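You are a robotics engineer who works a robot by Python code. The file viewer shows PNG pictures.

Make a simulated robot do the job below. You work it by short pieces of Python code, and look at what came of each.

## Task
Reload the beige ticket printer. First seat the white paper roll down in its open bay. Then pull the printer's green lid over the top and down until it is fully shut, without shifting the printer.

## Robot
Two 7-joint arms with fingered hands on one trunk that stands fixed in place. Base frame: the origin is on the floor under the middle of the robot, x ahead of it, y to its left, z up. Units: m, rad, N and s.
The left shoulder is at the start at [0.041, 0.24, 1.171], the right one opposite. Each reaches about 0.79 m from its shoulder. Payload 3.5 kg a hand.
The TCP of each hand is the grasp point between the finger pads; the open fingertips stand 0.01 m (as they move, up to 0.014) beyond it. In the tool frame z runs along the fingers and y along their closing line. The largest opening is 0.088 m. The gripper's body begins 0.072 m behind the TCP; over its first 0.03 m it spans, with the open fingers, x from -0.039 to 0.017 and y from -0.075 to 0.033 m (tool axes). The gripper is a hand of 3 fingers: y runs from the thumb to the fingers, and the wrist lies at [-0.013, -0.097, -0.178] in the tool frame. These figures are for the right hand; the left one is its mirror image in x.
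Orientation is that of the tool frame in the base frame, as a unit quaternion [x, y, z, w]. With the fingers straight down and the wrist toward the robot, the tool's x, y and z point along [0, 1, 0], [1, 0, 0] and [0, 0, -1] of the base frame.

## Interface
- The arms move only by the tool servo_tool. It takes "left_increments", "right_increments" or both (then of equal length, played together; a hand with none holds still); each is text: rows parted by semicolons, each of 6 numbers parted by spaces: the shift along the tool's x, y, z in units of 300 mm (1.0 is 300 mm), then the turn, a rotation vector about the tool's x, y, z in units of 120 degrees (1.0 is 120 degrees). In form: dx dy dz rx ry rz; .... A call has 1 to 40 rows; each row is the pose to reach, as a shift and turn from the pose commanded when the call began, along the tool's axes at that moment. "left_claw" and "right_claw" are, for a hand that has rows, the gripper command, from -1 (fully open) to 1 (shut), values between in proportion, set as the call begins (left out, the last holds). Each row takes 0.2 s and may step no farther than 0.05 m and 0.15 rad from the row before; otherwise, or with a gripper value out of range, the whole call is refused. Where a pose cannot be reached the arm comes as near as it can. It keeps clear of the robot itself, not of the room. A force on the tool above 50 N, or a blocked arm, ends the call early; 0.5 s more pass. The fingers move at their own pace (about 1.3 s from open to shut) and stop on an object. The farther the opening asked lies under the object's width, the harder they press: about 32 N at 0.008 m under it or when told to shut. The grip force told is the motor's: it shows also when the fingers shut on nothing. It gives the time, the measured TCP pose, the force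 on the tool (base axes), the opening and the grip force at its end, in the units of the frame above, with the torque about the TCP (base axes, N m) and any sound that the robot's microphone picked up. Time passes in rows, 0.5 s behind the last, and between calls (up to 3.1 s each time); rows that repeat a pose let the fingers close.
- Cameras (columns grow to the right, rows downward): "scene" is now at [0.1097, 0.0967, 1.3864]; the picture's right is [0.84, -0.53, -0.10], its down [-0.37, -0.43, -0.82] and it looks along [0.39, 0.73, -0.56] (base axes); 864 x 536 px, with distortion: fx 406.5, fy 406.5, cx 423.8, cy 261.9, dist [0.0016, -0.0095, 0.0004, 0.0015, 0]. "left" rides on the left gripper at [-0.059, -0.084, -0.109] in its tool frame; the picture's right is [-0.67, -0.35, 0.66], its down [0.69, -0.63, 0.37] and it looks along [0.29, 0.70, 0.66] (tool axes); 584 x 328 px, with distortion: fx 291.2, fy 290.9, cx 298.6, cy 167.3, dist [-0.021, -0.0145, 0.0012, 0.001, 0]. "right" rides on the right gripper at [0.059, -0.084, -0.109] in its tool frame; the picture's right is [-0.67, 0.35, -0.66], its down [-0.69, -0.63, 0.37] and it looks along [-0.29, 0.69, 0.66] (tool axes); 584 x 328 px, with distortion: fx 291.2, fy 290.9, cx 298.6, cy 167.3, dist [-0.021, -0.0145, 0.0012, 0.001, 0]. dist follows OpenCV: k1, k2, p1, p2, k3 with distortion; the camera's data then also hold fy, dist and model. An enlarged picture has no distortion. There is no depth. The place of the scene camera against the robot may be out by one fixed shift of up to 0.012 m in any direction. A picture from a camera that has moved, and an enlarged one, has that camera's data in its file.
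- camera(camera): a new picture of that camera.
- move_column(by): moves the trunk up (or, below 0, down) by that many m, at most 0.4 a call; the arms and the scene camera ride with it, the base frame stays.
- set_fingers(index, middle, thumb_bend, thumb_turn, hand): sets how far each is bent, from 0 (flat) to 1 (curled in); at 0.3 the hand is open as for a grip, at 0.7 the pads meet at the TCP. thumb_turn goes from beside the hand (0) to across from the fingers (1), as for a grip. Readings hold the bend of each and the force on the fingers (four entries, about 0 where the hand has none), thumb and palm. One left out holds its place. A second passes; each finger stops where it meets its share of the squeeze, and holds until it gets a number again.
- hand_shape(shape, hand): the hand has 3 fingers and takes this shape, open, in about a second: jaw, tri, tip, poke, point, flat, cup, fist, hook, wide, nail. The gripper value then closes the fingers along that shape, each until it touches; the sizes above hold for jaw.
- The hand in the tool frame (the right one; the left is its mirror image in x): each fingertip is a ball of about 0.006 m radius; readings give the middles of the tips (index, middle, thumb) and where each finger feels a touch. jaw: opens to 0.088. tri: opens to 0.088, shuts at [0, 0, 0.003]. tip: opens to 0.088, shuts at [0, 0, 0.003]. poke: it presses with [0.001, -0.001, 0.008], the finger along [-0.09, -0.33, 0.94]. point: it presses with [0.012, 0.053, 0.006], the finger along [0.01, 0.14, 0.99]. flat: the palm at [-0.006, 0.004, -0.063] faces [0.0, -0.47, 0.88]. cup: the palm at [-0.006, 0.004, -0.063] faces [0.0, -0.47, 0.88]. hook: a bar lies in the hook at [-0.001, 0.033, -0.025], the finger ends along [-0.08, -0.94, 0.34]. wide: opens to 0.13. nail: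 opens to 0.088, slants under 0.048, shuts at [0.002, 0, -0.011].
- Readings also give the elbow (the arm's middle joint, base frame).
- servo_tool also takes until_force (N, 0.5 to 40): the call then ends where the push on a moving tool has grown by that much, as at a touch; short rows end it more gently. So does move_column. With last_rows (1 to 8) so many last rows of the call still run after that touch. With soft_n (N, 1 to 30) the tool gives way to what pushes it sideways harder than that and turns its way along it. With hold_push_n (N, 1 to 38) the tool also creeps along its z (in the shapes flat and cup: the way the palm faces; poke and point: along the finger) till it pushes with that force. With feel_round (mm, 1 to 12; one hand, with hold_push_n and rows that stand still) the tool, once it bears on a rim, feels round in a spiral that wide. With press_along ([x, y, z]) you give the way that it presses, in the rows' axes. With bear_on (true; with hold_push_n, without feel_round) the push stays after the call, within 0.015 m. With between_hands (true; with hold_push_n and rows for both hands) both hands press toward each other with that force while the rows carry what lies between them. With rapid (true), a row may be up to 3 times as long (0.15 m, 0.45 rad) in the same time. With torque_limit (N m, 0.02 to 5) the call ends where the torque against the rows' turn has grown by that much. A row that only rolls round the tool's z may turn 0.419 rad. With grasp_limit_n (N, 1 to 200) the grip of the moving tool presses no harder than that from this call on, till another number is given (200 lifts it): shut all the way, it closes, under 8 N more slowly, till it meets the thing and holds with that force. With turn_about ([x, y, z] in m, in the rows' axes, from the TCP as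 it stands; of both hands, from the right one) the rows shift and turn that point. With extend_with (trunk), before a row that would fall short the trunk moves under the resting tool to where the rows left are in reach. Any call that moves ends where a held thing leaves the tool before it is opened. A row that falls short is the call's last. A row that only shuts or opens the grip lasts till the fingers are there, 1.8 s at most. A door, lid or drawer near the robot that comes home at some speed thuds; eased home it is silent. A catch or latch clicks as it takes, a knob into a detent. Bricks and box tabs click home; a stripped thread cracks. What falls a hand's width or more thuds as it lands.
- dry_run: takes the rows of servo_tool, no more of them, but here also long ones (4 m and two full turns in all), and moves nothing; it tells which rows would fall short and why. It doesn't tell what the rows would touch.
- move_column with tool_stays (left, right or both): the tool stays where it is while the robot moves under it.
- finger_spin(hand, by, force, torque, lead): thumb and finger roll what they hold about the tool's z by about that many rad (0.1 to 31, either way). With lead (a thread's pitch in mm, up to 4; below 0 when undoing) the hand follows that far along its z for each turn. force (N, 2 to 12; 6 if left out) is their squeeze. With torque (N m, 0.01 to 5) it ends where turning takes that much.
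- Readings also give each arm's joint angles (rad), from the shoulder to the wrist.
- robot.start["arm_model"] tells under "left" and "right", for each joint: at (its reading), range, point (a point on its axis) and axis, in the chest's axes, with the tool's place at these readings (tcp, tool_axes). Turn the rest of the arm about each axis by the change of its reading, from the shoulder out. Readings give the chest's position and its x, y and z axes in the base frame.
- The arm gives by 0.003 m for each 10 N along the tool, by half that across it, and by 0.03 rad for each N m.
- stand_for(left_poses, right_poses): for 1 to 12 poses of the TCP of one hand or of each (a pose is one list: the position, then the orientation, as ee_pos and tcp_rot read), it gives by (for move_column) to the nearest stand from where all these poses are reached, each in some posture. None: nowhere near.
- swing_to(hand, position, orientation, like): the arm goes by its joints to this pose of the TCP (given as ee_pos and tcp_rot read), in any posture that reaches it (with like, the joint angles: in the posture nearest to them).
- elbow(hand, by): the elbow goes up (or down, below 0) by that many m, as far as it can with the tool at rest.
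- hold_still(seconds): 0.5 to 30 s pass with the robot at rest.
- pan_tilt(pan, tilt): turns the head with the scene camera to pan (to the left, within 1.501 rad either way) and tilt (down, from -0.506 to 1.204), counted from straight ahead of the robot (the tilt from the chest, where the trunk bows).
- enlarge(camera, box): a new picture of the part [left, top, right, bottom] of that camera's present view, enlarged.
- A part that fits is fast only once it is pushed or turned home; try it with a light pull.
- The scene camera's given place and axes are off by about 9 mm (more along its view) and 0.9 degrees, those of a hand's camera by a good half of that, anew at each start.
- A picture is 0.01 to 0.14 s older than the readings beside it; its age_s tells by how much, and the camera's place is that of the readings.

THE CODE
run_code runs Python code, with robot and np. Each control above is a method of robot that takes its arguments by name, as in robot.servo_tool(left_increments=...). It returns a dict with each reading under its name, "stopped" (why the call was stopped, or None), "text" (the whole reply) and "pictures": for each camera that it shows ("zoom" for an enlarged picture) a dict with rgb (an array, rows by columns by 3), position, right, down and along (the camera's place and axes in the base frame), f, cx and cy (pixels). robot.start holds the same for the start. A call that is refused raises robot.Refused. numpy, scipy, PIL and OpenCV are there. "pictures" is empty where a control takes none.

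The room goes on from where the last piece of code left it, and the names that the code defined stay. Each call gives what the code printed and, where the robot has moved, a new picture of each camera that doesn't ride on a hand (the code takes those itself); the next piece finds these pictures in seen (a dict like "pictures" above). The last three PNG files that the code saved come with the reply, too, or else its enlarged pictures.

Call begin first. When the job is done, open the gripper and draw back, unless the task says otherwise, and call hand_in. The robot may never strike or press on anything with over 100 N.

Request:
begin()

```text
The code runs in /workdir/runs/start0.
time_s: 0.0
left_ee_pos: [0.3219, 0.3937, 1.2988]
left_tcp_rot: [0.707, 0.708, -0.002, -0.001]
left_force: [0.4, -0.6, 0.3]
left_moment: [0.01, -0.01, 0.05]
left_finger_gap: 0.0877
left_gripper_force: 0.1
left_shape: jaw
left_bend: [0.3, 0.3, 0.3, 0.97]
left_finger forces: [0.0, 0.0, 0.0, 0.0, 0.0, 0.0]
left_fingertips: [[-0.0047, 0.0488, 0.0022], [0.0093, 0.0502, 0.0034], [0.0, -0.0499, 0.0004]]
left_joint angles: [-0.103, 1.831, 1.185, 1.876, 2.665, -2.258, 1.358]
left_elbow: [0.063, 0.5243, 1.2752]
right_ee_pos: [0.4051, 0.0188, 1.323]
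right_tcp_rot: [0.707, 0.707, 0.0, -0.001]
right_force: [-0.1, 0.9, -0.4]
right_moment: [0.0, -0.04, 0.06]
right_finger_gap: 0.0875
right_gripper_force: 0.2
right_shape: jaw
right_bend: [0.3, 0.3, 0.3, 0.97]
right_finger forces: [0.0, 0.0, 0.0, 0.1, 0.0, 0.0]
right_fingertips: [[0.005, 0.0495, 0.0022], [-0.0091, 0.0497, 0.0027], [0.0003, -0.0509, 0.0014]]
right_joint angles: [2.545, 0.78, -1.452, 1.59, -1.922, 1.918, -2.403]
right_elbow: [0.241, -0.2712, 1.441]
trunk travel left (down, up): [-0.25, 0.205]
chest position: [0.0051, 0.0017, 1.1742]
chest axes: [[0.9935, -0.0004, -0.1135], [0.0002, 1.0, -0.0015], [0.1135, 0.0015, 0.9935]]
head pan, tilt: [1.012, 0.534]
at 0 s; pictures: scene
```

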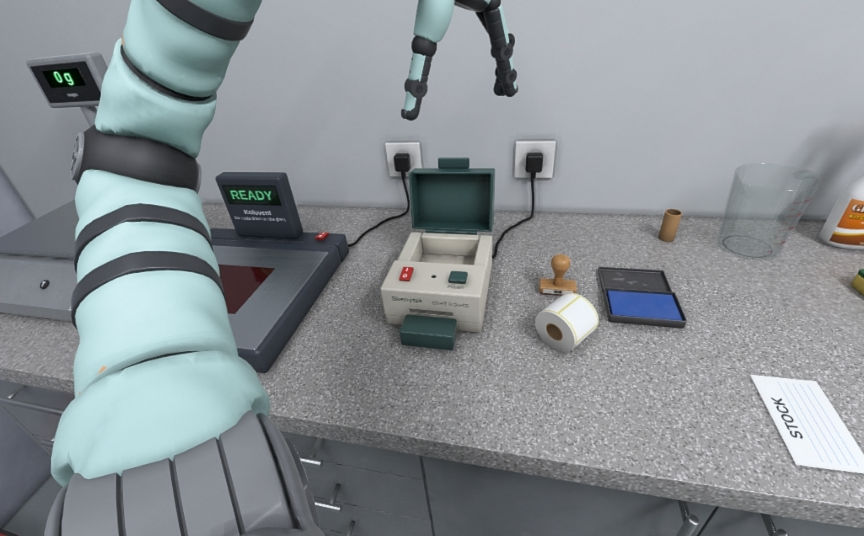

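```python
import numpy as np, json
from PIL import Image
print({k:v for k,v in robot.start.items() if k not in ('pictures','text')})
p=robot.start['pictures']['scene']
print({k:v for k,v in p.items() if k!='rgb'})
r=robot.enlarge(camera='scene',box=[350,140,620,370])
z=r['pictures']['zoom']
print({k:v for k,v in z.items() if k!='rgb'}, z['rgb'].shape)
Image.fromarray(z['rgb']).save('z1.png')
for c in ['left','right']:
    r=robot.camera(camera=c)
    q=r['pictures'][c]
    print({k:v for k,v in q.items() if k!='rgb'})
    Image.fromarray(q['rgb']).save(c+'.png')
```

```text
{'stopped': None, 'time_s': 0.0, 'left_ee_pos': [0.3219, 0.3937, 1.2988], 'left_tcp_rot': [0.707, 0.708, -0.002, -0.001], 'left_force': [0.4, -0.6, 0.3], 'left_moment': [0.01, -0.01, 0.05], 'left_finger_gap': 0.0877, 'left_gripper_force': 0.1, 'left_shape': 'jaw', 'left_bend': [0.3, 0.3, 0.3, 0.97], 'left_finger forces': [0.0, 0.0, 0.0, 0.0, 0.0, 0.0], 'left_fingertips': [[-0.0047, 0.0488, 0.0022], [0.0093, 0.0502, 0.0034], [0.0, -0.0499, 0.0004]], 'left_joint angles': [-0.103, 1.831, 1.185, 1.876, 2.665, -2.258, 1.358], 'left_elbow': [0.063, 0.5243, 1.2752], 'right_ee_pos': [0.4051, 0.0188, 1.323], 'right_tcp_rot': [0.707, 0.707, 0.0, -0.001], 'right_force': [-0.1, 0.9, -0.4], 'right_moment': [0.0, -0.04, 0.06], 'right_finger_gap': 0.0875, 'right_gripper_force': 0.2, 'right_shape': 'jaw', 'right_bend': [0.3, 0.3, 0.3, 0.97], 'right_finger forces': [0.0, 0.0, 0.0, 0.1, 0.0, 0.0], 'right_fingertips': [[0.005, 0.0495, 0.0022], [-0.0091, 0.0497, 0.0027], [0.0003, -0.0509, 0.0014]], 'right_joint angles': [2.545, 0.78, -1.452, 1.59, -1.922, 1.918, -2.403], 'right_elbow': [0.241, -0.2712, 1.441], 'trunk travel left (down, up)': [-0.25, 0.205], 'chest position': [0.0051, 0.0017, 1.1742], 'chest axes': [[0.9935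, -0.0004, -0.1135], [0.0002, 1.0, -0.0015], [0.1135, 0.0015, 0.9935]], 'head pan, tilt': [1.012, 0.534], 'arm_model': {'left': {'at': [-0.1028, 1.83102, 1.18438, 1.87658, 2.66459, -2.25793, 1.35856], 'range': [[-1.15192, 2.96706], [-0.40143, 2.56563], [-2.56563, 2.56563], [0.03491, 2.51327], [-2.86234, 2.86234], [-2.86234, 2.86234], [-3.00197, 3.00197]], 'point': [[0.0377, 0.1712, 0.0013], [0.0357, 0.2386, 0.0015], [0.0352, 0.3258, 0.0249], [0.0478, 0.5229, 0.1041], [0.0927, 0.5011, 0.186], [0.1798, 0.4026, 0.3292], [0.2177, 0.4027, 0.2893]], 'axis': [[0.0007, -0.9549, -0.297], [0.9949, 0.0307, -0.0962], [0.0047, -0.9659, -0.2589], [0.8835, 0.1253, -0.4514], [-0.4482, 0.5068, -0.7364], [-0.958, -0.182, -0.2214], [-0.6892, -0.0016, 0.7246]], 'slides': [False, False, False, False, False, False, False], 'tcp': [0.2964, 0.3903, 0.1636], 'tool_axes': [[0.0, 1.0, 0.0022], [0.9934, -0.0002, 0.1144], [0.1144, 0.0021, -0.9934]]}, 'right': {'at': [2.54434, 0.78086, -1.45142, 1.59017, -1.92108, 1.91812, -2.40384], 'range': [[-1.15192, 2.96706], [-0.40143, 2.56563], [-2.56563, 2.56563], [0.03491, 2.51327], [-2.86234, 2.86234], [-2.86234, 2.86234], [-3.00197, 3.00197]], 'point': [[0.0378, -0.1748, 0.0007], [0.0489, -0.2315, 0.0354], [0.0938, -0.252, 0.1111], [0.2032, -0.2716, 0.2925], [0.2314, -0.1883, 0.3307], [0.2604, 0.0017, 0.3603], [0.2983, 0.0018, 0.3204]], 'axis': [[-0.0004, -0.9558, 0.2941], [0.8279, -0.1652, -0.536], [0.4971, -0.2265, 0.8376], [-0.8529, 0.0497, 0.5197], [0.1497, 0.977, 0.1522], [-0.0785, 0.6427, -0.7621], [0.6885, 0.0024, -0.7252]], 'slides': [False, False, False, False, False, False, False], 'tcp': [0.3769, 0.0149, 0.1946], 'tool_axes': [[-0.0008, 1.0, 0.0025], [0.9936, 0.0005, 0.1134], [0.1134, 0.0026, -0.9936]]}}}
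{'position': array([0.1097, 0.0967, 1.3864]), 'right': array([ 0.8429, -0.5295, -0.0955]), 'down': array([-0.3657, -0.4337, -0.8235]), 'along': array([ 0.3946,  0.7291, -0.5592]), 'f': 406.5, 'cx': 423.8, 'cy': 261.9, 'fy': 406.5, 'dist': array([ 0.0016, -0.0095,  0.0004,  0.0015,  0.    ]), 'model': 'radial', 'age_s': 0.042}
{'position': array([0.1097, 0.0967, 1.3864]), 'right': array([ 0.8429, -0.5295, -0.0955]), 'down': array([-0.3657, -0.4337, -0.8235]), 'along': array([ 0.3946,  0.7291, -0.5592]), 'f': 949.5, 'cx': 289.5, 'cy': 284.9, 'age_s': 0.042} (538, 864, 3)
{'position': array([0.2388, 0.3361, 1.4093]), 'right': array([-0.3488, -0.6701, -0.6551]), 'down': array([-0.6298,  0.6853, -0.3657]), 'along': array([ 0.6941,  0.2851, -0.6611]), 'f': 291.2, 'cx': 298.6, 'cy': 167.3, 'fy': 290.9, 'dist': array([-0.021 , -0.0145,  0.0012,  0.001 ,  0.    ]), 'model': 'radial', 'age_s': 0.022}
{'position': array([0.3203, 0.078 , 1.4319]), 'right': array([ 0.3499, -0.67  ,  0.6548]), 'down': array([-0.6296, -0.6858, -0.3652]), 'along': array([ 0.6937, -0.2845, -0.6617]), 'f': 291.2, 'cx': 298.6, 'cy': 167.3, 'fy': 290.9, 'dist': array([-0.021 , -0.0145,  0.0012,  0.001 ,  0.    ]), 'model': 'radial', 'age_s': 0.029}
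at 0 s; pictures: z1.png, left.png, right.png
```

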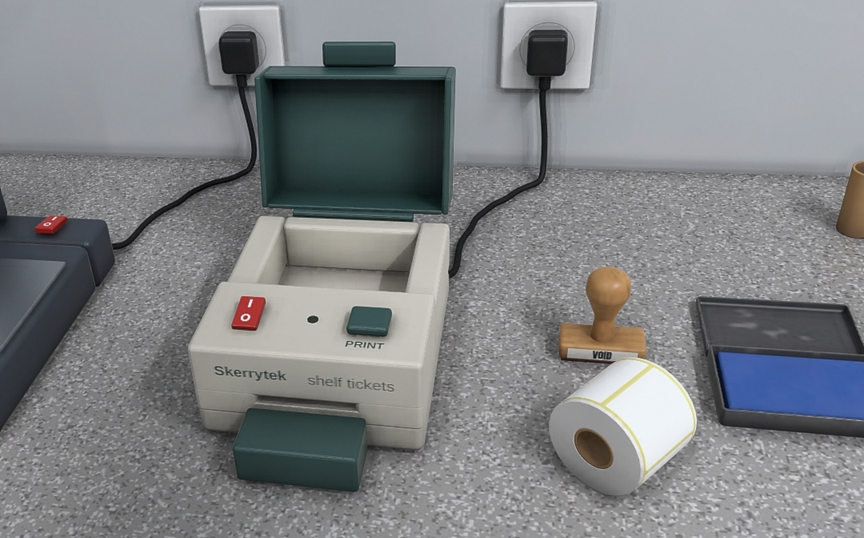

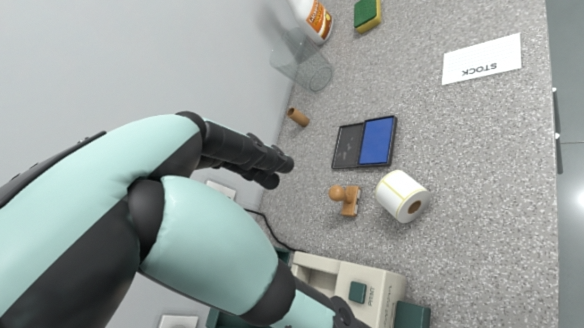

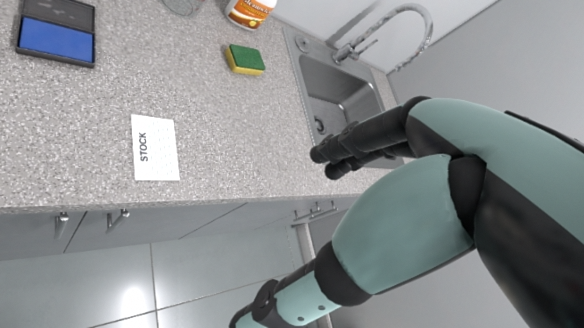

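```python
import cv2
from scipy.spatial.transform import Rotation as Rot
np.set_printoptions(precision=4,suppress=True)
def ray(p,u,v):
    if 'dist' in p:
        K=np.array([[p['f'],0,p['cx']],[0,p.get('fy',p['f']),p['cy']],[0,0,1.]])
        x,y=cv2.undistortPoints(np.array([[[u,v]]],float),K,np.array(p['dist'],float))[0,0]
    else:
        x,y=(u-p['cx'])/p['f'],(v-p['cy'])/p['f']
    d=x*np.array(p['right'])+y*np.array(p['down'])+np.array(p['along'])
    return np.array(p['position']),d/np.linalg.norm(d)
def proj(p,X):
    X=np.atleast_2d(np.array(X,float))-np.array(p['position'])
    c=np.stack([X@p['right'],X@p['down'],X@p['along']],1)
    if 'dist' in p:
        K=np.array([[p['f'],0,p['cx']],[0,p.get('fy',p['f']),p['cy']],[0,0,1.]])
        return cv2.projectPoints(c,np.zeros(3),np.zeros(3),K,np.array(p['dist'],float))[0][:,0]
    return np.stack([c[:,0]/c[:,2]*p['f']+p['cx'],c[:,1]/c[:,2]*p['f']+p['cy']],1)
def onz(p,u,v,z):
    o,d=ray(p,u,v); return o+d*(z-o[2])/d[2]
def tri(obs):
    A=np.zeros((3,3));b=np.zeros(3);R=[]
    for p,u,v in obs:
        o,d=ray(p,u,v);M=np.eye(3)-np.outer(d,d);A+=M;b+=M@o;R.append((M,o))
    X=np.linalg.solve(A,b)
    return X,np.array([np.linalg.norm(M@(X-o)) for M,o in R])
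S0=robot.start['pictures']['scene']; Z0=z
L0=robot.camera(camera='left')['pictures']['left']
R0=robot.camera(camera='right')['pictures']['right']
LZ0=robot.enlarge(camera='left',box=[270,100,470,328])['pictures']['zoom']
Image.fromarray(LZ0['rgb']).save('lz.png')
print(LZ0['rgb'].shape)
print(tri([(S0,752,376),(L0,443,53)]),tri([(S0,752,376),(L0,443,85)]))
print(tri([(S0,752,376),(L0,443,85),(R0,131,114)]))
print(tri([(S0,816,380),(L0,444,54),(R0,173,119)]))
print(tri([(S0,555,332),(L0,414,207)]))
print(tri([(S0,458,276),(L0,357,292)]))
```

```text
(327, 584, 3)
(array([0.6072, 0.1804, 0.9725]), array([0.023, 0.023])) (array([0.636 , 0.196 , 0.9127]), array([0.0035, 0.0035]))
(array([0.6377, 0.1978, 0.914 ]), array([0.0034, 0.0053, 0.0054]))
(array([0.6943, 0.1463, 0.9132]), array([0.002 , 0.0051, 0.0049]))
(array([0.4657, 0.3874, 0.9487]), array([0.0045, 0.0045]))
(array([0.3909, 0.5206, 1.0109]), array([0.0046, 0.0046]))
at 0 s; pictures: lz.png
```

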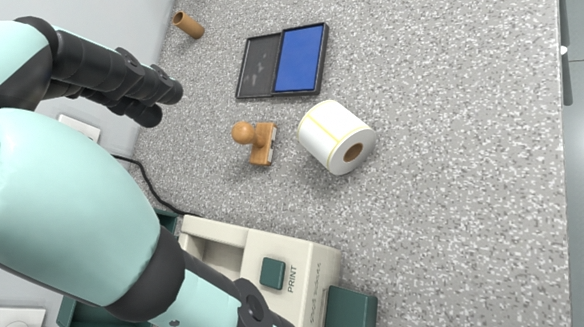

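```python
zc=0.913
for n,(u,v) in dict(edge1=(280,418),edge2=(860,505),wall1=(300,205),wall2=(800,217)).items(): print(n,onz(S0,u,v,zc))
for n,(u,v) in dict(botFL=(207,428),botFR=(422,449),stampL=(560,358),stampR=(648,361),padFL=(718,423),padBL=(697,305)).items(): print(n,onz(Z0,u,v,zc))
print(tri([(Z0,595,447),(LZ0,352,152)]))
print(tri([(Z0,369,317),(LZ0,272,272)]))
print(tri([(Z0,609,288),(LZ0,242,132)]))
print(tri([(Z0,449,225),(LZ0,184,216)]))
print(tri([(Z0,448,225),(LZ0,184,216)]))
for n,(u,v) in dict(FL=(190,347),FR=(433,366),BL=(259,217),BR=(449,225),ML=(220,283),MR=(441,296),bayFL=(255,284),bayFR=(407,294),bayBL=(285,219),bayBR=(420,223)).items(): print(n,onz(Z0,u,v,1.0))
for box,n in [([370,150,510,355],'a'),([520,240,620,360],'b')]:
    zz=robot.enlarge(camera='scene',box=box)['pictures']['zoom']
    Image.fromarray(zz['rgb']).save(n+'.png'); globals()['Z'+n]=zz
```

```text
edge1 [0.0845 0.5186 0.913 ]
edge2 [0.5533 0.0515 0.913 ]
wall1 [0.3252 1.1829 0.913 ]
wall2 [1.1452 0.3405 0.913 ]
botFL [0.2964 0.5945 0.913 ]
botFR [0.4071 0.481  0.913 ]
stampL [0.5516 0.4936 0.913 ]
stampR [0.5991 0.4507 0.913 ]
padFL [0.5829 0.3767 0.913 ]
padBL [0.6835 0.4743 0.913 ]
(array([0.4656, 0.3875, 0.95  ]), array([0.0043, 0.0043]))
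(array([0.3905, 0.5193, 1.0126]), array([0.004, 0.004]))
(array([0.5772, 0.4802, 0.9722]), array([0.0037, 0.0037]))
(array([0.5314, 0.6088, 0.986 ]), array([0.0058, 0.0058]))
(array([0.5308, 0.6087, 0.9864]), array([0.0054, 0.0054]))
FL [0.2906 0.5812 1.    ]
FR [0.4042 0.4639 1.    ]
BL [0.4156 0.7006 1.    ]
BR [0.5227 0.5896 1.    ]
ML [0.3439 0.6362 1.    ]
MR [0.4569 0.5198 1.    ]
bayFL [0.3634 0.618  1.    ]
bayFR [0.4404 0.5368 1.    ]
bayBL [0.4302 0.6835 1.    ]
bayBR [0.5078 0.6067 1.    ]
at 0 s; pictures: a.png, b.png
```

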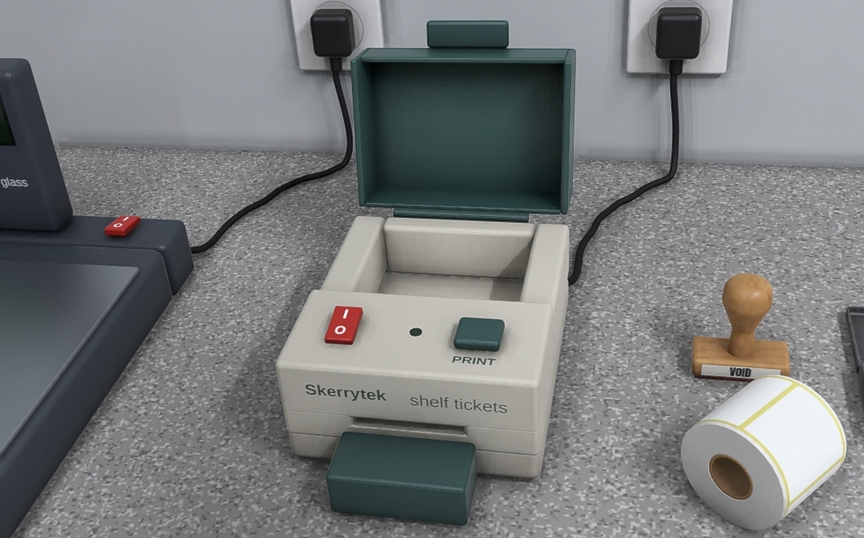

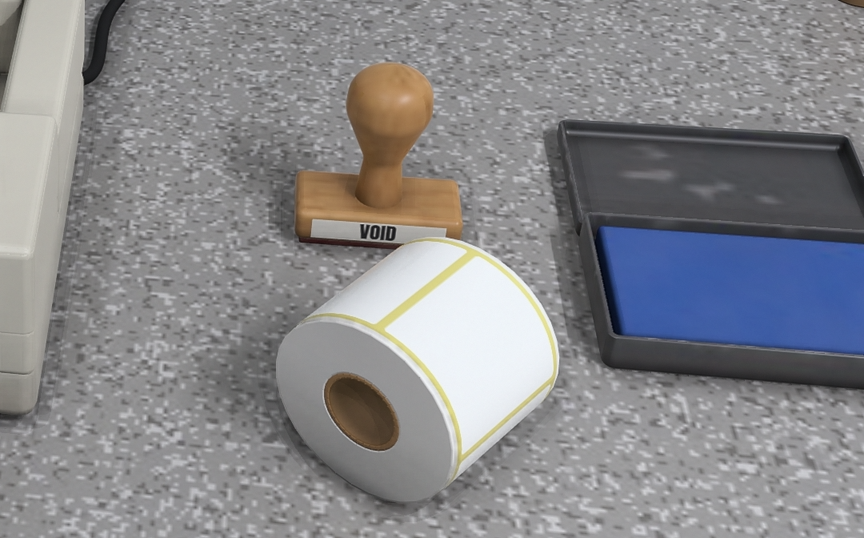

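```python
R00=np.array([[0,1,0],[1,0,0],[0,0,-1.]]).T
def Ryaw(d): return Rot.from_euler('z',d,degrees=True).as_matrix()@R00
last={'r':robot.start}
def upd(r):
    if 'left_ee_pos' in r: last['r']=r
    return r
def pose(h='left'):
    r=last['r']; return np.array(r[h+'_ee_pos']),Rot.from_quat(r[h+'_tcp_rot']).as_matrix()
def rows_for(wps,h='left',step=0.03,astep=0.1,hold=0,start=None):
    p0,Rm0=pose(h) if start is None else start
    rows=[];pc,Rc=p0,Rm0
    for p,Rm in wps:
        p=np.array(p,float)
        rv=Rot.from_matrix(Rc.T@Rm).as_rotvec()
        n=max(1,int(np.ceil(max(np.linalg.norm(p-pc)/step,np.linalg.norm(rv)/astep))))
        for i in range(1,n+1):
            pi=pc+(p-pc)*i/n; Ri=Rc@Rot.from_rotvec(rv*i/n).as_matrix()
            rows.append(np.r_[Rm0.T@(pi-p0)/0.3,Rot.from_matrix(Rm0.T@Ri).as_rotvec()/np.radians(120)])
        pc,Rc=p,Rm
    rows+= [rows[-1]]*hold
    return rows
def fmt(rows): return '; '.join(' '.join('%.5f'%v for v in r) for r in rows)
def show(r,h='left'):
    print('t',r.get('time_s'),'stopped:',r.get('stopped'))
    for k in ['ee_pos','tcp_rot','force','moment','finger_gap','gripper_force','finger forces','joint angles','elbow']:
        print(' ',k,r.get(h+'_'+k),end=';')
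    print()
    for l in r['text'].split('\n'):
        if not l.startswith(('left_','right_','time_s','trunk travel','chest','head pan')): print('  >',l)
def move(wps,h='left',step=0.03,astep=0.1,hold=0,claw=None,quiet=False,**kw):
    rows=rows_for(wps,h,step,astep,hold)
    a={h+'_increments':fmt(rows)}
    if claw is not None: a[h+'_claw']=claw
    r=upd(robot.servo_tool(**a,**kw))
    if not quiet: show(r,h)
    return r
def dry(wps,h='left',step=0.04,astep=0.14):
    r=robot.dry_run(**{h+'_increments':fmt(rows_for(wps,h,step,astep))}); print(r['text']); return r
def cam(c='left',name=None,box=None):
    if box is None: q=robot.camera(camera=c)['pictures'][c]
    else: q=robot.enlarge(camera=c,box=box)['pictures']['zoom']
    if name: Image.fromarray(q['rgb']).save(name+'.png')
    return q
F=np.array([1,1,0])/2**.5; Rt=np.array([1,-1,0])/2**.5; UP=np.array([0,0,1.])
dry([([0.33,0.62,1.27],Ryaw(-45))])
dry([([0.33,0.52,1.25],Ryaw(20))])
dry([([0.49,0.39,1.15],Ryaw(10)),([0.49,0.39,0.95],Ryaw(10))])
dry([([0.44,0.61,1.25],Ryaw(-45)),([0.44,0.61,0.98],Ryaw(-45))])
```

```text
left hand would fall short: row 5, 6 (row 5: joint 5 at its end (1 is at the shoulder); short by 0.035 m and 0.122 rad; another posture of the arm reaches the last pose; with extend_with the robot looks for a place from which the rows are in reach)
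left fingertips at the last pose, as now bent (base frame): [[0.359, 0.581, 1.271], [0.37, 0.59, 1.27], [0.293, 0.655, 1.272]]
every row is in reach
left fingertips at the last pose, as now bent (base frame): [[0.376, 0.531, 1.251], [0.372, 0.545, 1.25], [0.281, 0.502, 1.252]]
every row is in reach
left fingertips at the last pose, as now bent (base frame): [[0.539, 0.393, 0.952], [0.537, 0.407, 0.951], [0.44, 0.381, 0.952]]
left hand would fall short: row 7 (row 7: the arm is stretched; short by 0.009 m and 0.035 rad; another posture of the arm reaches the last pose; with extend_with the robot looks for a place from which the rows are in reach)
left fingertips at the last pose, as now bent (base frame): [[0.471, 0.571, 0.982], [0.481, 0.581, 0.981], [0.404, 0.645, 0.982]]
at 0 s; pictures: scene
```

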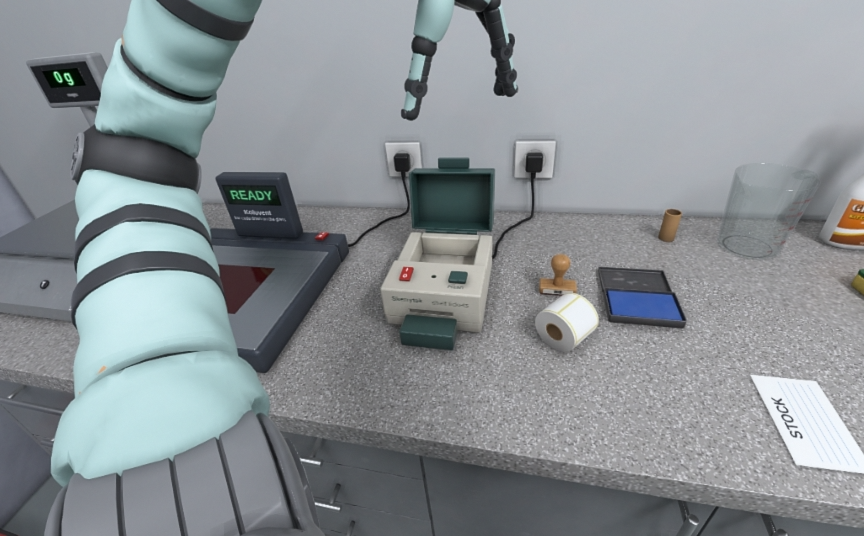

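```python
r=move([([0.36,0.50,1.24],Ryaw(45))],hold=2)
L1=cam('left','l1')
print({k:v for k,v in L1.items() if k!='rgb'})
```

```text
t 2.8 stopped: None
  ee_pos [0.36, 0.5009, 1.2427];  tcp_rot [0.383, 0.924, 0.001, 0.001];  force [-0.2, 0.4, 1.1];  moment [0.01, -0.02, 0.01];  finger_gap 0.0877;  gripper_force 0.0;  finger forces [0.0, 0.1, 0.1, 0.0, 0.0, 0.0];  joint angles [-0.269, 1.792, 1.077, 1.852, 2.288, -2.377, 1.906];  elbow [0.0621, 0.5305, 1.2563];
  > left joints allow a turn about the tool's z of: [1.396, -0.524]
{'position': array([0.3404, 0.3983, 1.3526]), 'right': array([ 0.2283, -0.7196, -0.6558]), 'down': array([-0.9285,  0.0417, -0.369 ]), 'along': array([ 0.2929,  0.6931, -0.6586]), 'f': 291.2, 'cx': 298.6, 'cy': 167.3, 'fy': 290.9, 'dist': array([-0.021 , -0.0145,  0.0012,  0.001 ,  0.    ]), 'model': 'radial', 'age_s': 0.013}
at 3 s; pictures: scene, l1.png
```

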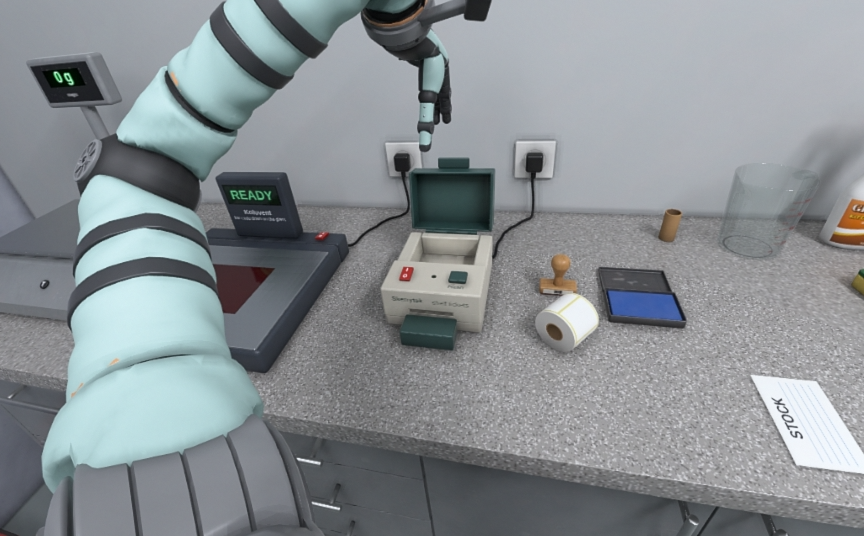

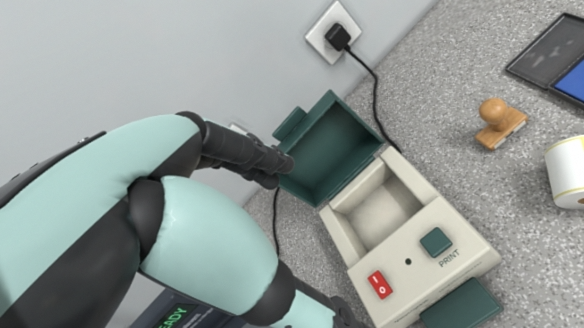

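```python
L1z=cam('left','l1z',[250,80,520,328])
r=move([([0.40,0.60,1.24],Ryaw(30))],hold=2)
L2=cam('left','l2')
```

```text
t 4.1 stopped: None
  ee_pos [0.3996, 0.5982, 1.2403];  tcp_rot [0.501, 0.865, -0.001, 0.002];  force [-0.9, -0.6, 0.1];  moment [-0.02, 0.0, -0.04];  finger_gap 0.0877;  gripper_force 0.1;  finger forces [0.0, 0.0, 0.0, 0.0, 0.1, 0.1];  joint angles [-0.145, 1.815, 0.824, 1.414, 2.077, -1.909, 1.04];  elbow [0.0684, 0.5296, 1.2598];
  > left joints allow a turn about the tool's z of: [0.873, -1.745]
at 4 s; pictures: scene, l1z.png, l2.png
```

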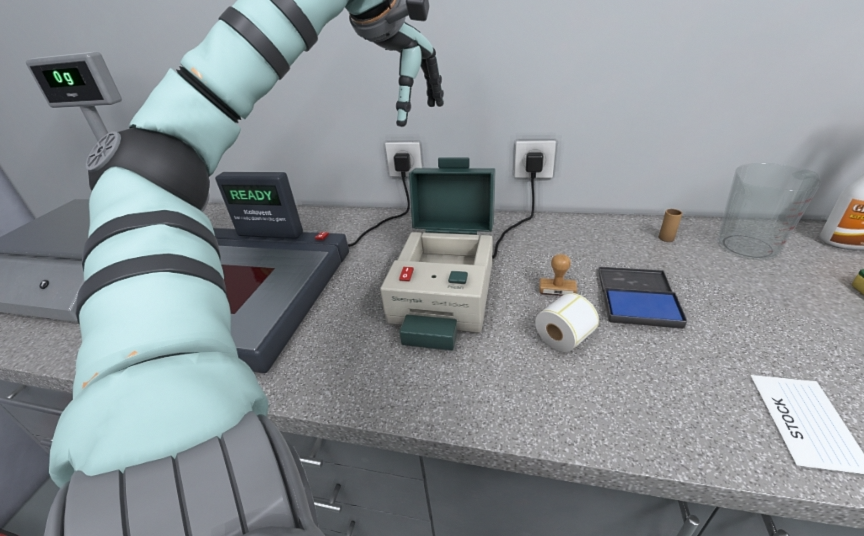

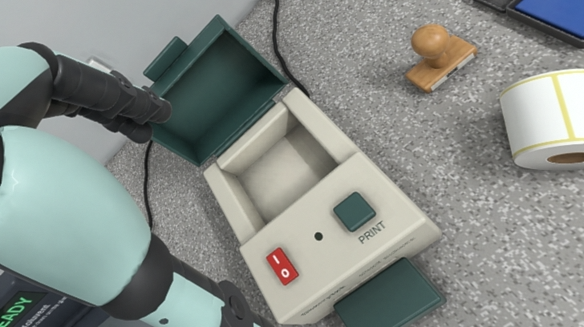

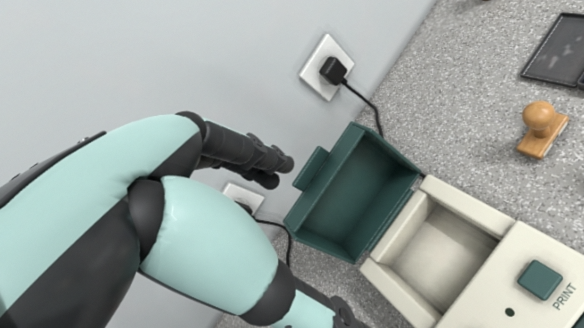

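```python
L2z=cam('left','l2z',[270,110,584,328])
dry([([0.40,0.69,1.21],Ryaw(-30))])
r=move([([0.39,0.68,1.21],Ryaw(-25))],hold=2)
L3=cam('left','l3')
L3z=cam('left','l3z',[270,80,584,328])
```

```text
left hand would fall short: row 8 (row 8: the arm is stretched; short by 0.011 m and 0.105 rad; the last pose is in reach with the trunk moved by 0.15 m; with extend_with the robot looks for a place from which the rows are in reach)
left fingertips at the last pose, as now bent (base frame): [[0.439, 0.662, 1.208], [0.446, 0.673, 1.207], [0.355, 0.715, 1.21]]
t 7.2 stopped: None
  ee_pos [0.3874, 0.681, 1.2095];  tcp_rot [0.844, 0.536, -0.001, -0.002];  force [0.2, 0.4, -0.5];  moment [-0.03, -0.02, 0.0];  finger_gap 0.0877;  gripper_force 0.0;  finger forces [0.1, 0.0, 0.0, 0.0, 0.1, 0.0];  joint angles [1.44, 1.548, -0.199, 0.368, 2.234, -2.452, -0.204];  elbow [0.1775, 0.5005, 1.2692];
  > left joints allow a turn about the tool's z of: [0.0, -0.349]
at 7 s; pictures: scene, l2z.png, l3.png, l3z.png
```

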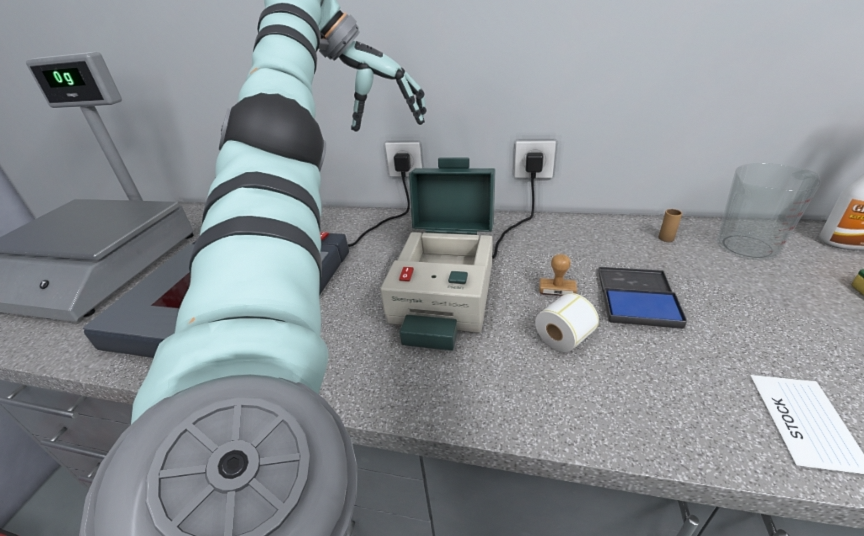

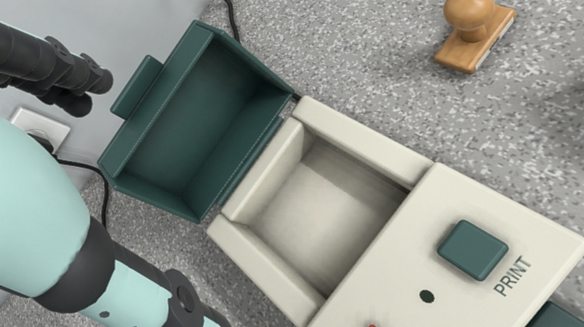

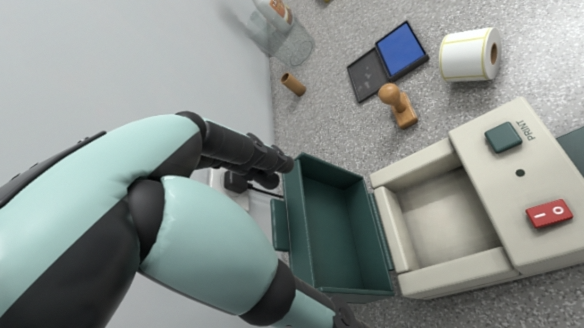

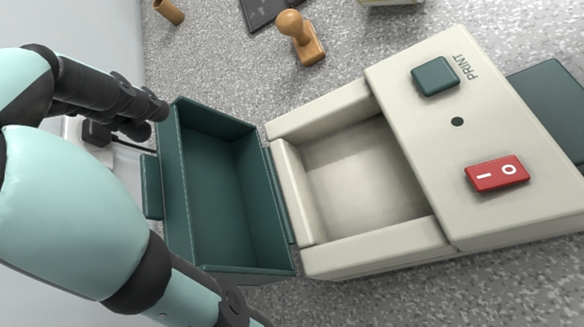

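```python
from PIL import ImageDraw
def big(p,name,s=2,box=None,pts=None,lines=None):
    im=Image.fromarray(p['rgb'])
    x0,y0=(0,0) if box is None else box[:2]
    if box: im=im.crop(box)
    im=im.resize((im.width*s,im.height*s),Image.BICUBIC)
    d=ImageDraw.Draw(im)
    def T(X): 
        uv=proj(p,X); return [((u-x0+.5)*s-.5,(v-y0+.5)*s-.5) for u,v in uv]
    if pts is not None:
        for u,v in T(pts): d.ellipse([u-2,v-2,u+2,v+2],outline=(255,0,0))
    if lines is not None:
        for l in lines: d.line(T(l),fill=(255,0,255),width=1)
    im.save(name+'.png')
big(L1z,'a');big(L2z,'b');big(L3z,'c')
print(tri([(L1z,318.5,236),(L2z,427,296),(L3z,457,121.5)]))
print(tri([(L1z,318.5,236),(L2z,427,296),(L3z,457,121.5),(Za,415,332)]))
```

```text
(array([0.3674, 0.5552, 0.9806]), array([0.0016, 0.0033, 0.0017]))
(array([0.3676, 0.5544, 0.9951]), array([0.0043, 0.0044, 0.0065, 0.0066]))
at 7 s; pictures: a.png, b.png, c.png
```

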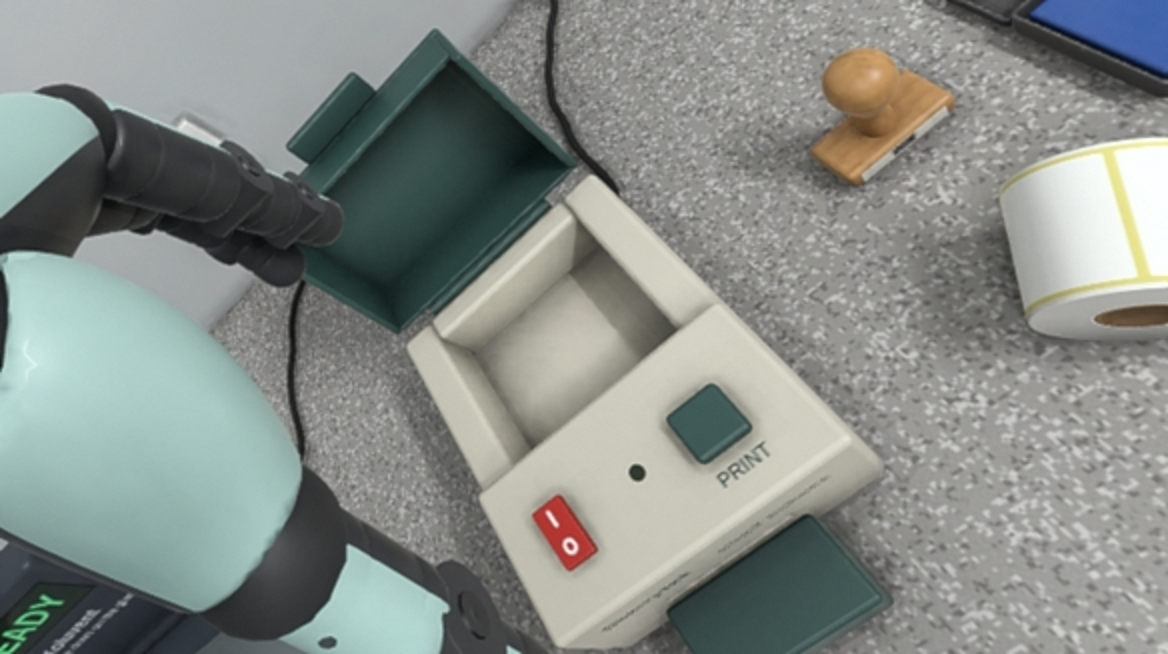

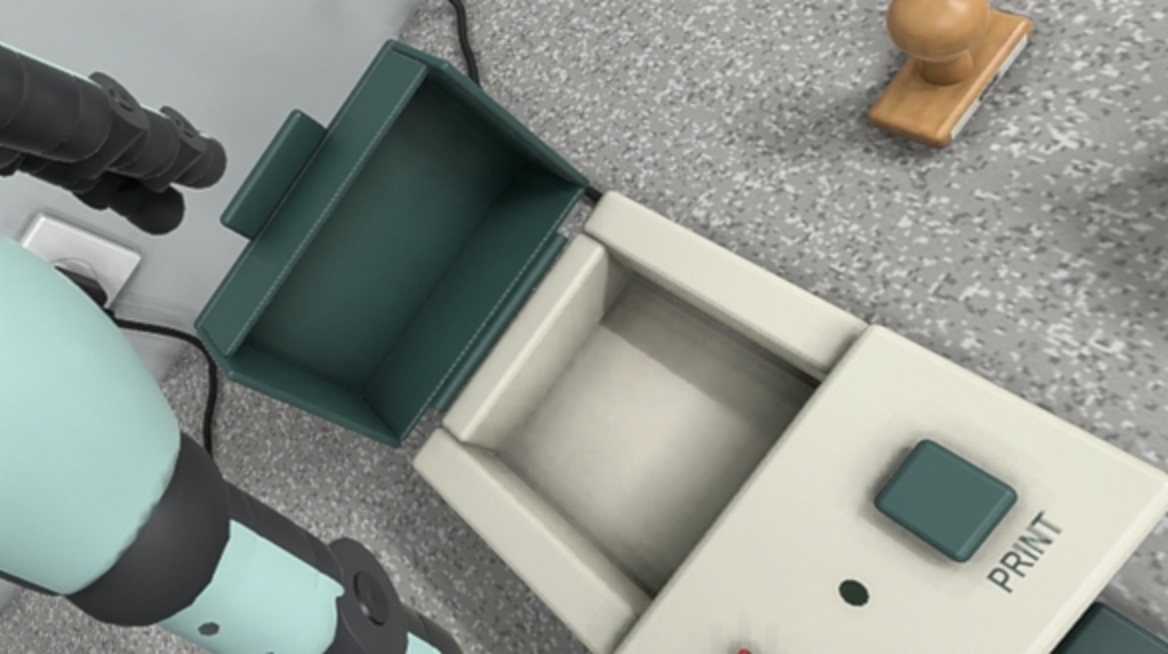

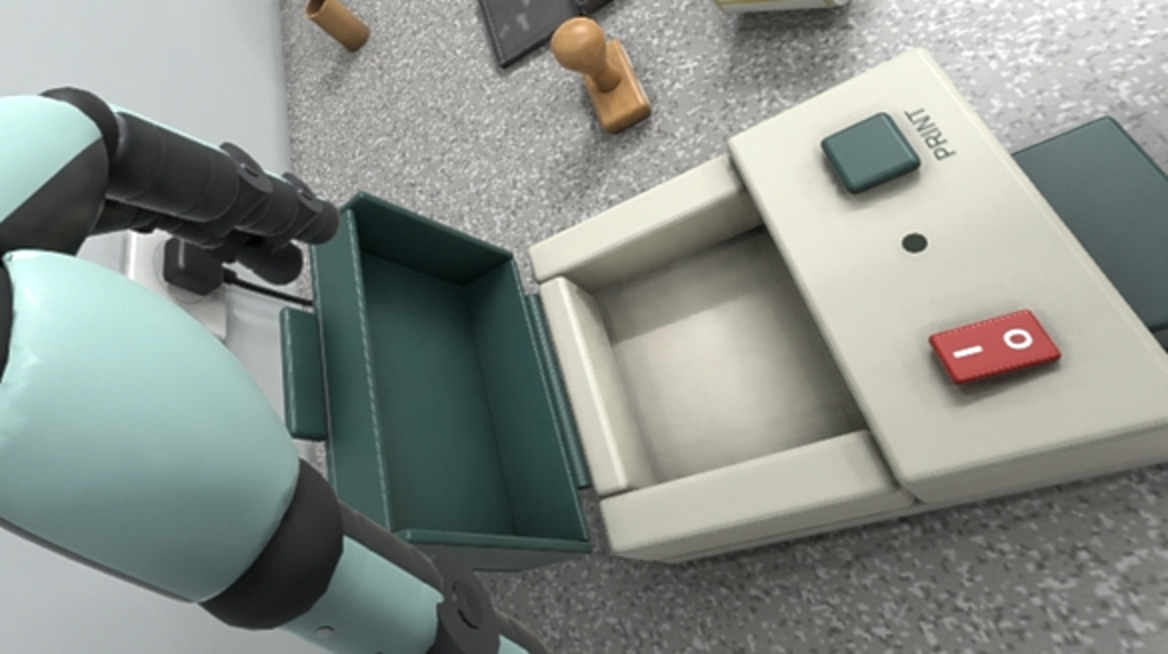

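```python
from scipy.optimize import least_squares
h=lambda u,v:(u/2-.25,v/2-.25)
OBS={
'led':[(L1z,'L',h(637,472)),(L2z,'L',h(853,592)),(L3z,'L',h(914,243)),(Za,'S',(415,332))],
'print':[(L1z,'L',h(708,422)),(L2z,'L',h(946,499)),(L3z,'L',h(870,151)),(Za,'S',(480,331)),(LZ0,'L',(272,272))],
'O':[(L1z,'L',h(570,546)),(L3z,'L',h(1018,340)),(Za,'S',(340,330))],
'floorBR':[(L1z,'L',h(570,270)),(L2z,'L',h(600,320)),(Za,'S',(523,279))],
'BR':[(L1z,'L',h(592,177)),(L2z,'L',h(610,194)),(L3z,'L',h(531,247)),(Za,'S',(567,226)),(LZ0,'L',(185,216))],
'BL':[(L1z,'L',h(409,346)),(L2z,'L',h(416,462)),(L3z,'L',h(602,503)),(Za,'S',(357,217))],
'MR':[(L1z,'L',h(720,304)),(L2z,'L',h(874,326)),(L3z,'L',h(730,140)),(Za,'S',(558,305))],
'ML':[(L1z,'L',h(481,495)),(L3z,'L',h(903,481)),(Za,'S',(311,292))],
'tabR':[(L1z,'L',h(354,75)),(L2z,'L',h(298,112)),(L3z,'L',h(285,311)),(Za,'S',(507,23))],
'tabL':[(L1z,'L',h(289,147)),(L2z,'L',h(223,218)),(L3z,'L',h(292,434)),(Za,'S',(429,23))],
'rimTR':[(L2z,'L',h(443,63)),(L3z,'L',h(358,195)),(Za,'S',(574,63))],
'rimTL':[(L2z,'L',h(228,373)),(L3z,'L',h(407,541)),(Za,'S',(353,60))],
'lidTR':[(L1z,'L',h(436,31)),(L2z,'L',h(392,42)),(Za,'S',(574,50))],
'rimHR':[(L1z,'L',h(576,163)),(L2z,'L',h(586,183)),(L3z,'L',h(512,255)),(Za,'S',(570,212))],
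'rimHL':[(L1z,'L',h(398,331)),(L2z,'L',h(398,445)),(L3z,'L',h(587,547)),(Za,'S',(360,205))],
'knob':[(L1z,'L',h(860,82)),(L3z,'L',h(578,43)),(Za,'S',(747,297)),(LZ0,'L',(242,132))],
'hole':[(Za,'S',(731,477)),(LZ0,'L',(352,152)),(L3,'L',(494,53))],
'card1':[(S0,'S',(752,376)),(L0,'L',(443,85))],
'card2':[(S0,'S',(816,380)),(L0,'L',(444,54))],
'bayBR':[(L1z,'L',h(579,220)),(L2z,'L',h(607,248)),(L3z,'L',h(563,276)),(Za,'S',(536,229))],
'bayBL':[(L1z,'L',h(443,340)),(L2z,'L',h(464,442)),(L3z,'L',h(630,489)),(Za,'S',(385,223))],
'trayFR':[(L1z,'L',h(890,600)),(L3z,'L',h(1110,118)),(Za,'S',(470,487))],
}
def corr(p,c):
    B=np.stack([p['right'],p['down'],p['along']],1)
    B2=B@Rot.from_rotvec(c[3:]).as_matrix()
    q=dict(p); q['position']=np.array(p['position'])+B@c[:3]; q['right'],q['down'],q['along']=B2.T
    return q
def BA(OBS):
    names=list(OBS)
    x0=np.r_[np.zeros(12),np.concatenate([tri([(p,*uv) for p,c,uv in OBS[n]])[0] for n in names])]
    def res(x):
        C={'L':x[:6],'S':x[6:12]};o=[]
        for i,n in enumerate(names):
            for p,c,uv in OBS[n]:
                o+=list((proj(corr(p,C[c]),x[12+3*i:15+3*i])[0]-uv)/p['f']/0.003)
        o+=list(x[:3]/0.003)+list(x[3:6]/0.005)+list(x[6:9]/0.008)+list(x[9:12]/0.01)
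        return np.array(o)
    s=least_squares(res,x0,loss='soft_l1')
    return s.x[:6],s.x[6:12],{n:s.x[12+3*i:15+3*i] for i,n in enumerate(names)},s
CL,CS,P,s=BA(OBS)
print(CL,CS,np.sqrt(np.mean(s.fun**2)))
def frz(X): X=np.array(X); return np.array([X@F,X@Rt,X[2]])
def W(f,r,z): return f*F+r*Rt+z*UP
for n in P:
    print(n,P[n],frz(P[n]),tri([(corr(p,CL if c=='L' else CS),*uv) for p,c,uv in OBS[n]])[1])
```

```text
[-0.002  -0.0068  0.0067 -0.001  -0.0081 -0.0092] [ 0.0023 -0.0009  0.0069 -0.0014 -0.0025 -0.0163] 1.2122825453380892
led [0.3755 0.556  0.9989] [ 0.6587 -0.1276  0.9989] [0.0008 0.0003 0.0005 0.0012]
print [0.4015 0.5253 1.0043] [ 0.6553 -0.0876  1.0043] [0.001  0.0003 0.0002 0.0007 0.0007]
O [0.3366 0.5808 1.0035] [ 0.6487 -0.1727  1.0035] [0.0005 0.0003 0.0007]
floorBR [0.4931 0.6364 0.9463] [ 0.7986 -0.1014  0.9463] [0.0057 0.0071 0.0127]
BR [0.5353 0.6093 0.9885] [ 0.8094 -0.0523  0.9885] [0.0011 0.001  0.0008 0.0004 0.0012]
BL [0.4216 0.6977 1.016 ] [ 0.7915 -0.1952  1.016 ] [0.0009 0.0038 0.0094 0.0077]
MR [0.4592 0.5292 0.9957] [ 0.6989 -0.0495  0.9957] [0.0005 0.0016 0.0004 0.0022]
ML [0.3483 0.6387 0.9955] [ 0.6979 -0.2054  0.9955] [0.0014 0.0008 0.0021]
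tabR [0.5498 0.6946 1.1105] [ 0.8799 -0.1024  1.1105] [0.0007 0.0004 0.0002 0.0002]
tabL [0.5099 0.7341 1.1105] [ 0.8796 -0.1586  1.1105] [0.0005 0.0004 0.0007 0.0005]
rimTR [0.556  0.6323 1.0982] [ 0.8402 -0.0539  1.0982] [0.0016 0.0004 0.0012]
rimTL [0.4461 0.7381 1.0983] [ 0.8374 -0.2065  1.0983] [0.0002 0.0005 0.0004]
lidTR [0.5811 0.6583 1.0922] [ 0.8764 -0.0546  1.0922] [0.0008 0.0007 0.0002]
rimHR [0.5423 0.6177 0.9927] [ 0.8203 -0.0533  0.9927] [0.0011 0.0019 0.0011 0.0016]
rimHL [0.4334 0.7224 0.9946] [ 0.8173 -0.2044  0.9946] [0.0015 0.0008 0.0011 0.0018]
knob [0.5798 0.4806 0.9792] [0.7499 0.0702 0.9792] [0.0003 0.001  0.0018 0.0009]
hole [0.4732 0.3892 0.9523] [0.6098 0.0593 0.9523] [0.0011 0.0006 0.0008]
card1 [0.6437 0.201  0.9188] [0.5973 0.3131 0.9188] [0.0001 0.0001]
card2 [0.6975 0.1514 0.9214] [0.6003 0.3861 0.9214] [0.0002 0.0002]
bayBR [0.5116 0.6161 0.9852] [ 0.7974 -0.0739  0.9852] [0.0028 0.0008 0.0019 0.0032]
bayBL [0.4326 0.6921 0.9869] [ 0.7953 -0.1835  0.9869] [0.0011 0.0005 0.0019 0.0019]
trayFR [0.349  0.4681 0.9451] [ 0.5778 -0.0842  0.9451] [0.0019 0.0022 0.0022]
at 7 s; pictures: none, as the robot has not moved
```

```python
OBS['floorBR']=OBS['floorBR'][:2]
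del OBS['BL'],OBS['bayBR']
CL,CS,P,s=BA(OBS)
print(CL,CS,np.sqrt(np.mean(s.fun**2)))
for n in P:
    print(n,P[n],frz(P[n]),tri([(corr(p,CL if c=='L' else CS),*uv) for p,c,uv in OBS[n]])[1])
cl=lambda p:corr(p,CL); cs=lambda p:corr(p,CS)
print('rim pts at z .988')
for n,(p,uv) in dict(bayFR=(L3z,h(738,185)),bayFL=(L3z,h(866,432)),bayBR=(L3z,h(563,276)),bayBL=(L3z,h(630,489)),BL=(L3z,h(602,503)),bayFR2=(L2z,h(825,375)),bayFL2=(L2z,h(650,603)),bayBR2=(L2z,h(607,248)),bayBL2=(L2z,h(464,442))).items():
    print(n,frz(onz(cl(p),*uv,0.987)))
# roll: outline points in Zb
def circ(c,ax,r,n=60):
    ax=ax/np.linalg.norm(ax); e1=np.cross(UP,ax); e1/=np.linalg.norm(e1); e2=np.cross(ax,e1)
    t=np.linspace(0,2*np.pi,n); return c+r*(np.outer(np.cos(t),e1)+np.outer(np.sin(t),e2))
near=[(277,368),(285,337),(308,318),(345,316),(385,333),(425,372),(450,415),(457,455),(446,487),(410,501),(370,492),(325,460),(290,412)]
far=[(420,239),(450,240),(480,251),(515,278),(545,318),(559,360),(553,388)]
def dseg(uv,C): 
    return np.min(np.linalg.norm(C-uv,axis=1))
def res(x):
    c=x[:3];ax=np.array([np.cos(x[3]),np.sin(x[3]),0]);r=x[4];w=x[5]
    A=proj(cs(Zb),circ(c-ax*w/2,ax,r,3000));B=proj(cs(Zb),circ(c+ax*w/2,ax,r,3000))
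    o=[dseg(np.array(u),A) for u in near]+[dseg(np.array(u),B) for u in far]
    o+=list((c-ax*w/2-P['hole'])*3000)
    return o
s=least_squares(res,[0.5,0.395,0.952,0.25,0.033,0.058],diff_step=1e-3); xr=s.x; print(xr,np.degrees(xr[3]),s.fun)
c=xr[:3];ax=np.array([np.cos(xr[3]),np.sin(xr[3]),0])
ln=[circ(c-ax*xr[5]/2,ax,xr[4]),circ(c+ax*xr[5]/2,ax,xr[4])]
big(cs(Zb),'a',1,lines=ln);big(cl(LZ0),'b',4,box=(270,70,420,200),lines=ln);big(cl(L3),'c',5,box=(410,0,540,110),lines=ln)
```

```text
[-0.0024 -0.007   0.0075 -0.0019 -0.0061 -0.0075] [ 0.0017 -0.0001  0.0076 -0.0007 -0.0015 -0.0155] 0.6375736577744783
led [0.3755 0.5564 0.9986] [ 0.6589 -0.1279  0.9986] [0.0007 0.0002 0.0007 0.0012]
print [0.4015 0.5256 1.0038] [ 0.6555 -0.0878  1.0038] [0.0009 0.0003 0.0002 0.0006 0.0007]
O [0.3367 0.5811 1.0031] [ 0.649  -0.1728  1.0031] [0.0004 0.0004 0.0006]
floorBR [0.492  0.6363 0.9467] [ 0.7979 -0.102   0.9467] [0.001 0.001]
BR [0.5353 0.6094 0.9879] [ 0.8094 -0.0524  0.9879] [0.001  0.0011 0.0008 0.0004 0.0011]
MR [0.4591 0.5295 0.9952] [ 0.699  -0.0497  0.9952] [0.0005 0.0017 0.0003 0.0023]
ML [0.3485 0.639  0.9951] [ 0.6983 -0.2054  0.9951] [0.0013 0.0009 0.002 ]
tabR [0.5498 0.6944 1.1101] [ 0.8798 -0.1023  1.1101] [0.0006 0.0005 0.0001 0.0001]
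tabL [0.51   0.7339 1.1102] [ 0.8796 -0.1583  1.1102] [0.0004 0.0005 0.0005 0.0005]
rimTR [0.5559 0.6323 1.0979] [ 0.8401 -0.054   1.0979] [0.0017 0.0005 0.0013]
rimTL [0.4464 0.738  1.0982] [ 0.8374 -0.2062  1.0982] [0.     0.0003 0.0002]
lidTR [0.5813 0.6585 1.0914] [ 0.8766 -0.0546  1.0914] [0.0007 0.0007 0.0002]
rimHR [0.5423 0.6178 0.9921] [ 0.8203 -0.0534  0.9921] [0.001  0.002  0.001  0.0017]
rimHL [0.4336 0.7226 0.9941] [ 0.8176 -0.2043  0.9941] [0.0013 0.0008 0.0012 0.0017]
knob [0.5797 0.4807 0.9783] [0.7498 0.0701 0.9783] [0.0003 0.0009 0.0016 0.0008]
hole [0.473  0.3895 0.9515] [0.6099 0.0591 0.9515] [0.001  0.0005 0.0007]
card1 [0.643  0.201  0.9182] [0.5968 0.3125 0.9182] [0.0003 0.0003]
card2 [0.6967 0.1515 0.9207] [0.5997 0.3855 0.9207] [0. 0.]
bayBL [0.4327 0.6923 0.9865] [ 0.7955 -0.1836  0.9865] [0.0012 0.0004 0.0018 0.002 ]
trayFR [0.3489 0.4684 0.9444] [ 0.5779 -0.0845  0.9444] [0.0019 0.0022 0.0022]
rim pts at z .988
bayFR [ 0.7049 -0.0682  0.987 ]
bayFL [ 0.7025 -0.1853  0.987 ]
bayBR [ 0.7971 -0.0752  0.987 ]
bayBL [ 0.7951 -0.1841  0.987 ]
BL [ 0.8092 -0.1868  0.987 ]
bayFR2 [ 0.7032 -0.0732  0.987 ]
bayFL2 [ 0.7016 -0.1783  0.987 ]
bayBR2 [ 0.7962 -0.0748  0.987 ]
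bayBL2 [ 0.7952 -0.1833  0.987 ]
[0.5005 0.3932 0.9514 0.1336 0.0343 0.0552] 7.65728467326982 [ 1.0019  0.8635  0.8667  1.0271  2.1009  0.275   0.1306  0.8932  0.4993
  0.9582  0.1666  0.2176  0.3304  0.057   0.3859  0.6917  0.387   0.2995
  1.2618  0.6821  0.5594  0.1387 -0.2385]
at 7 s; pictures: a.png, b.png, c.png
```

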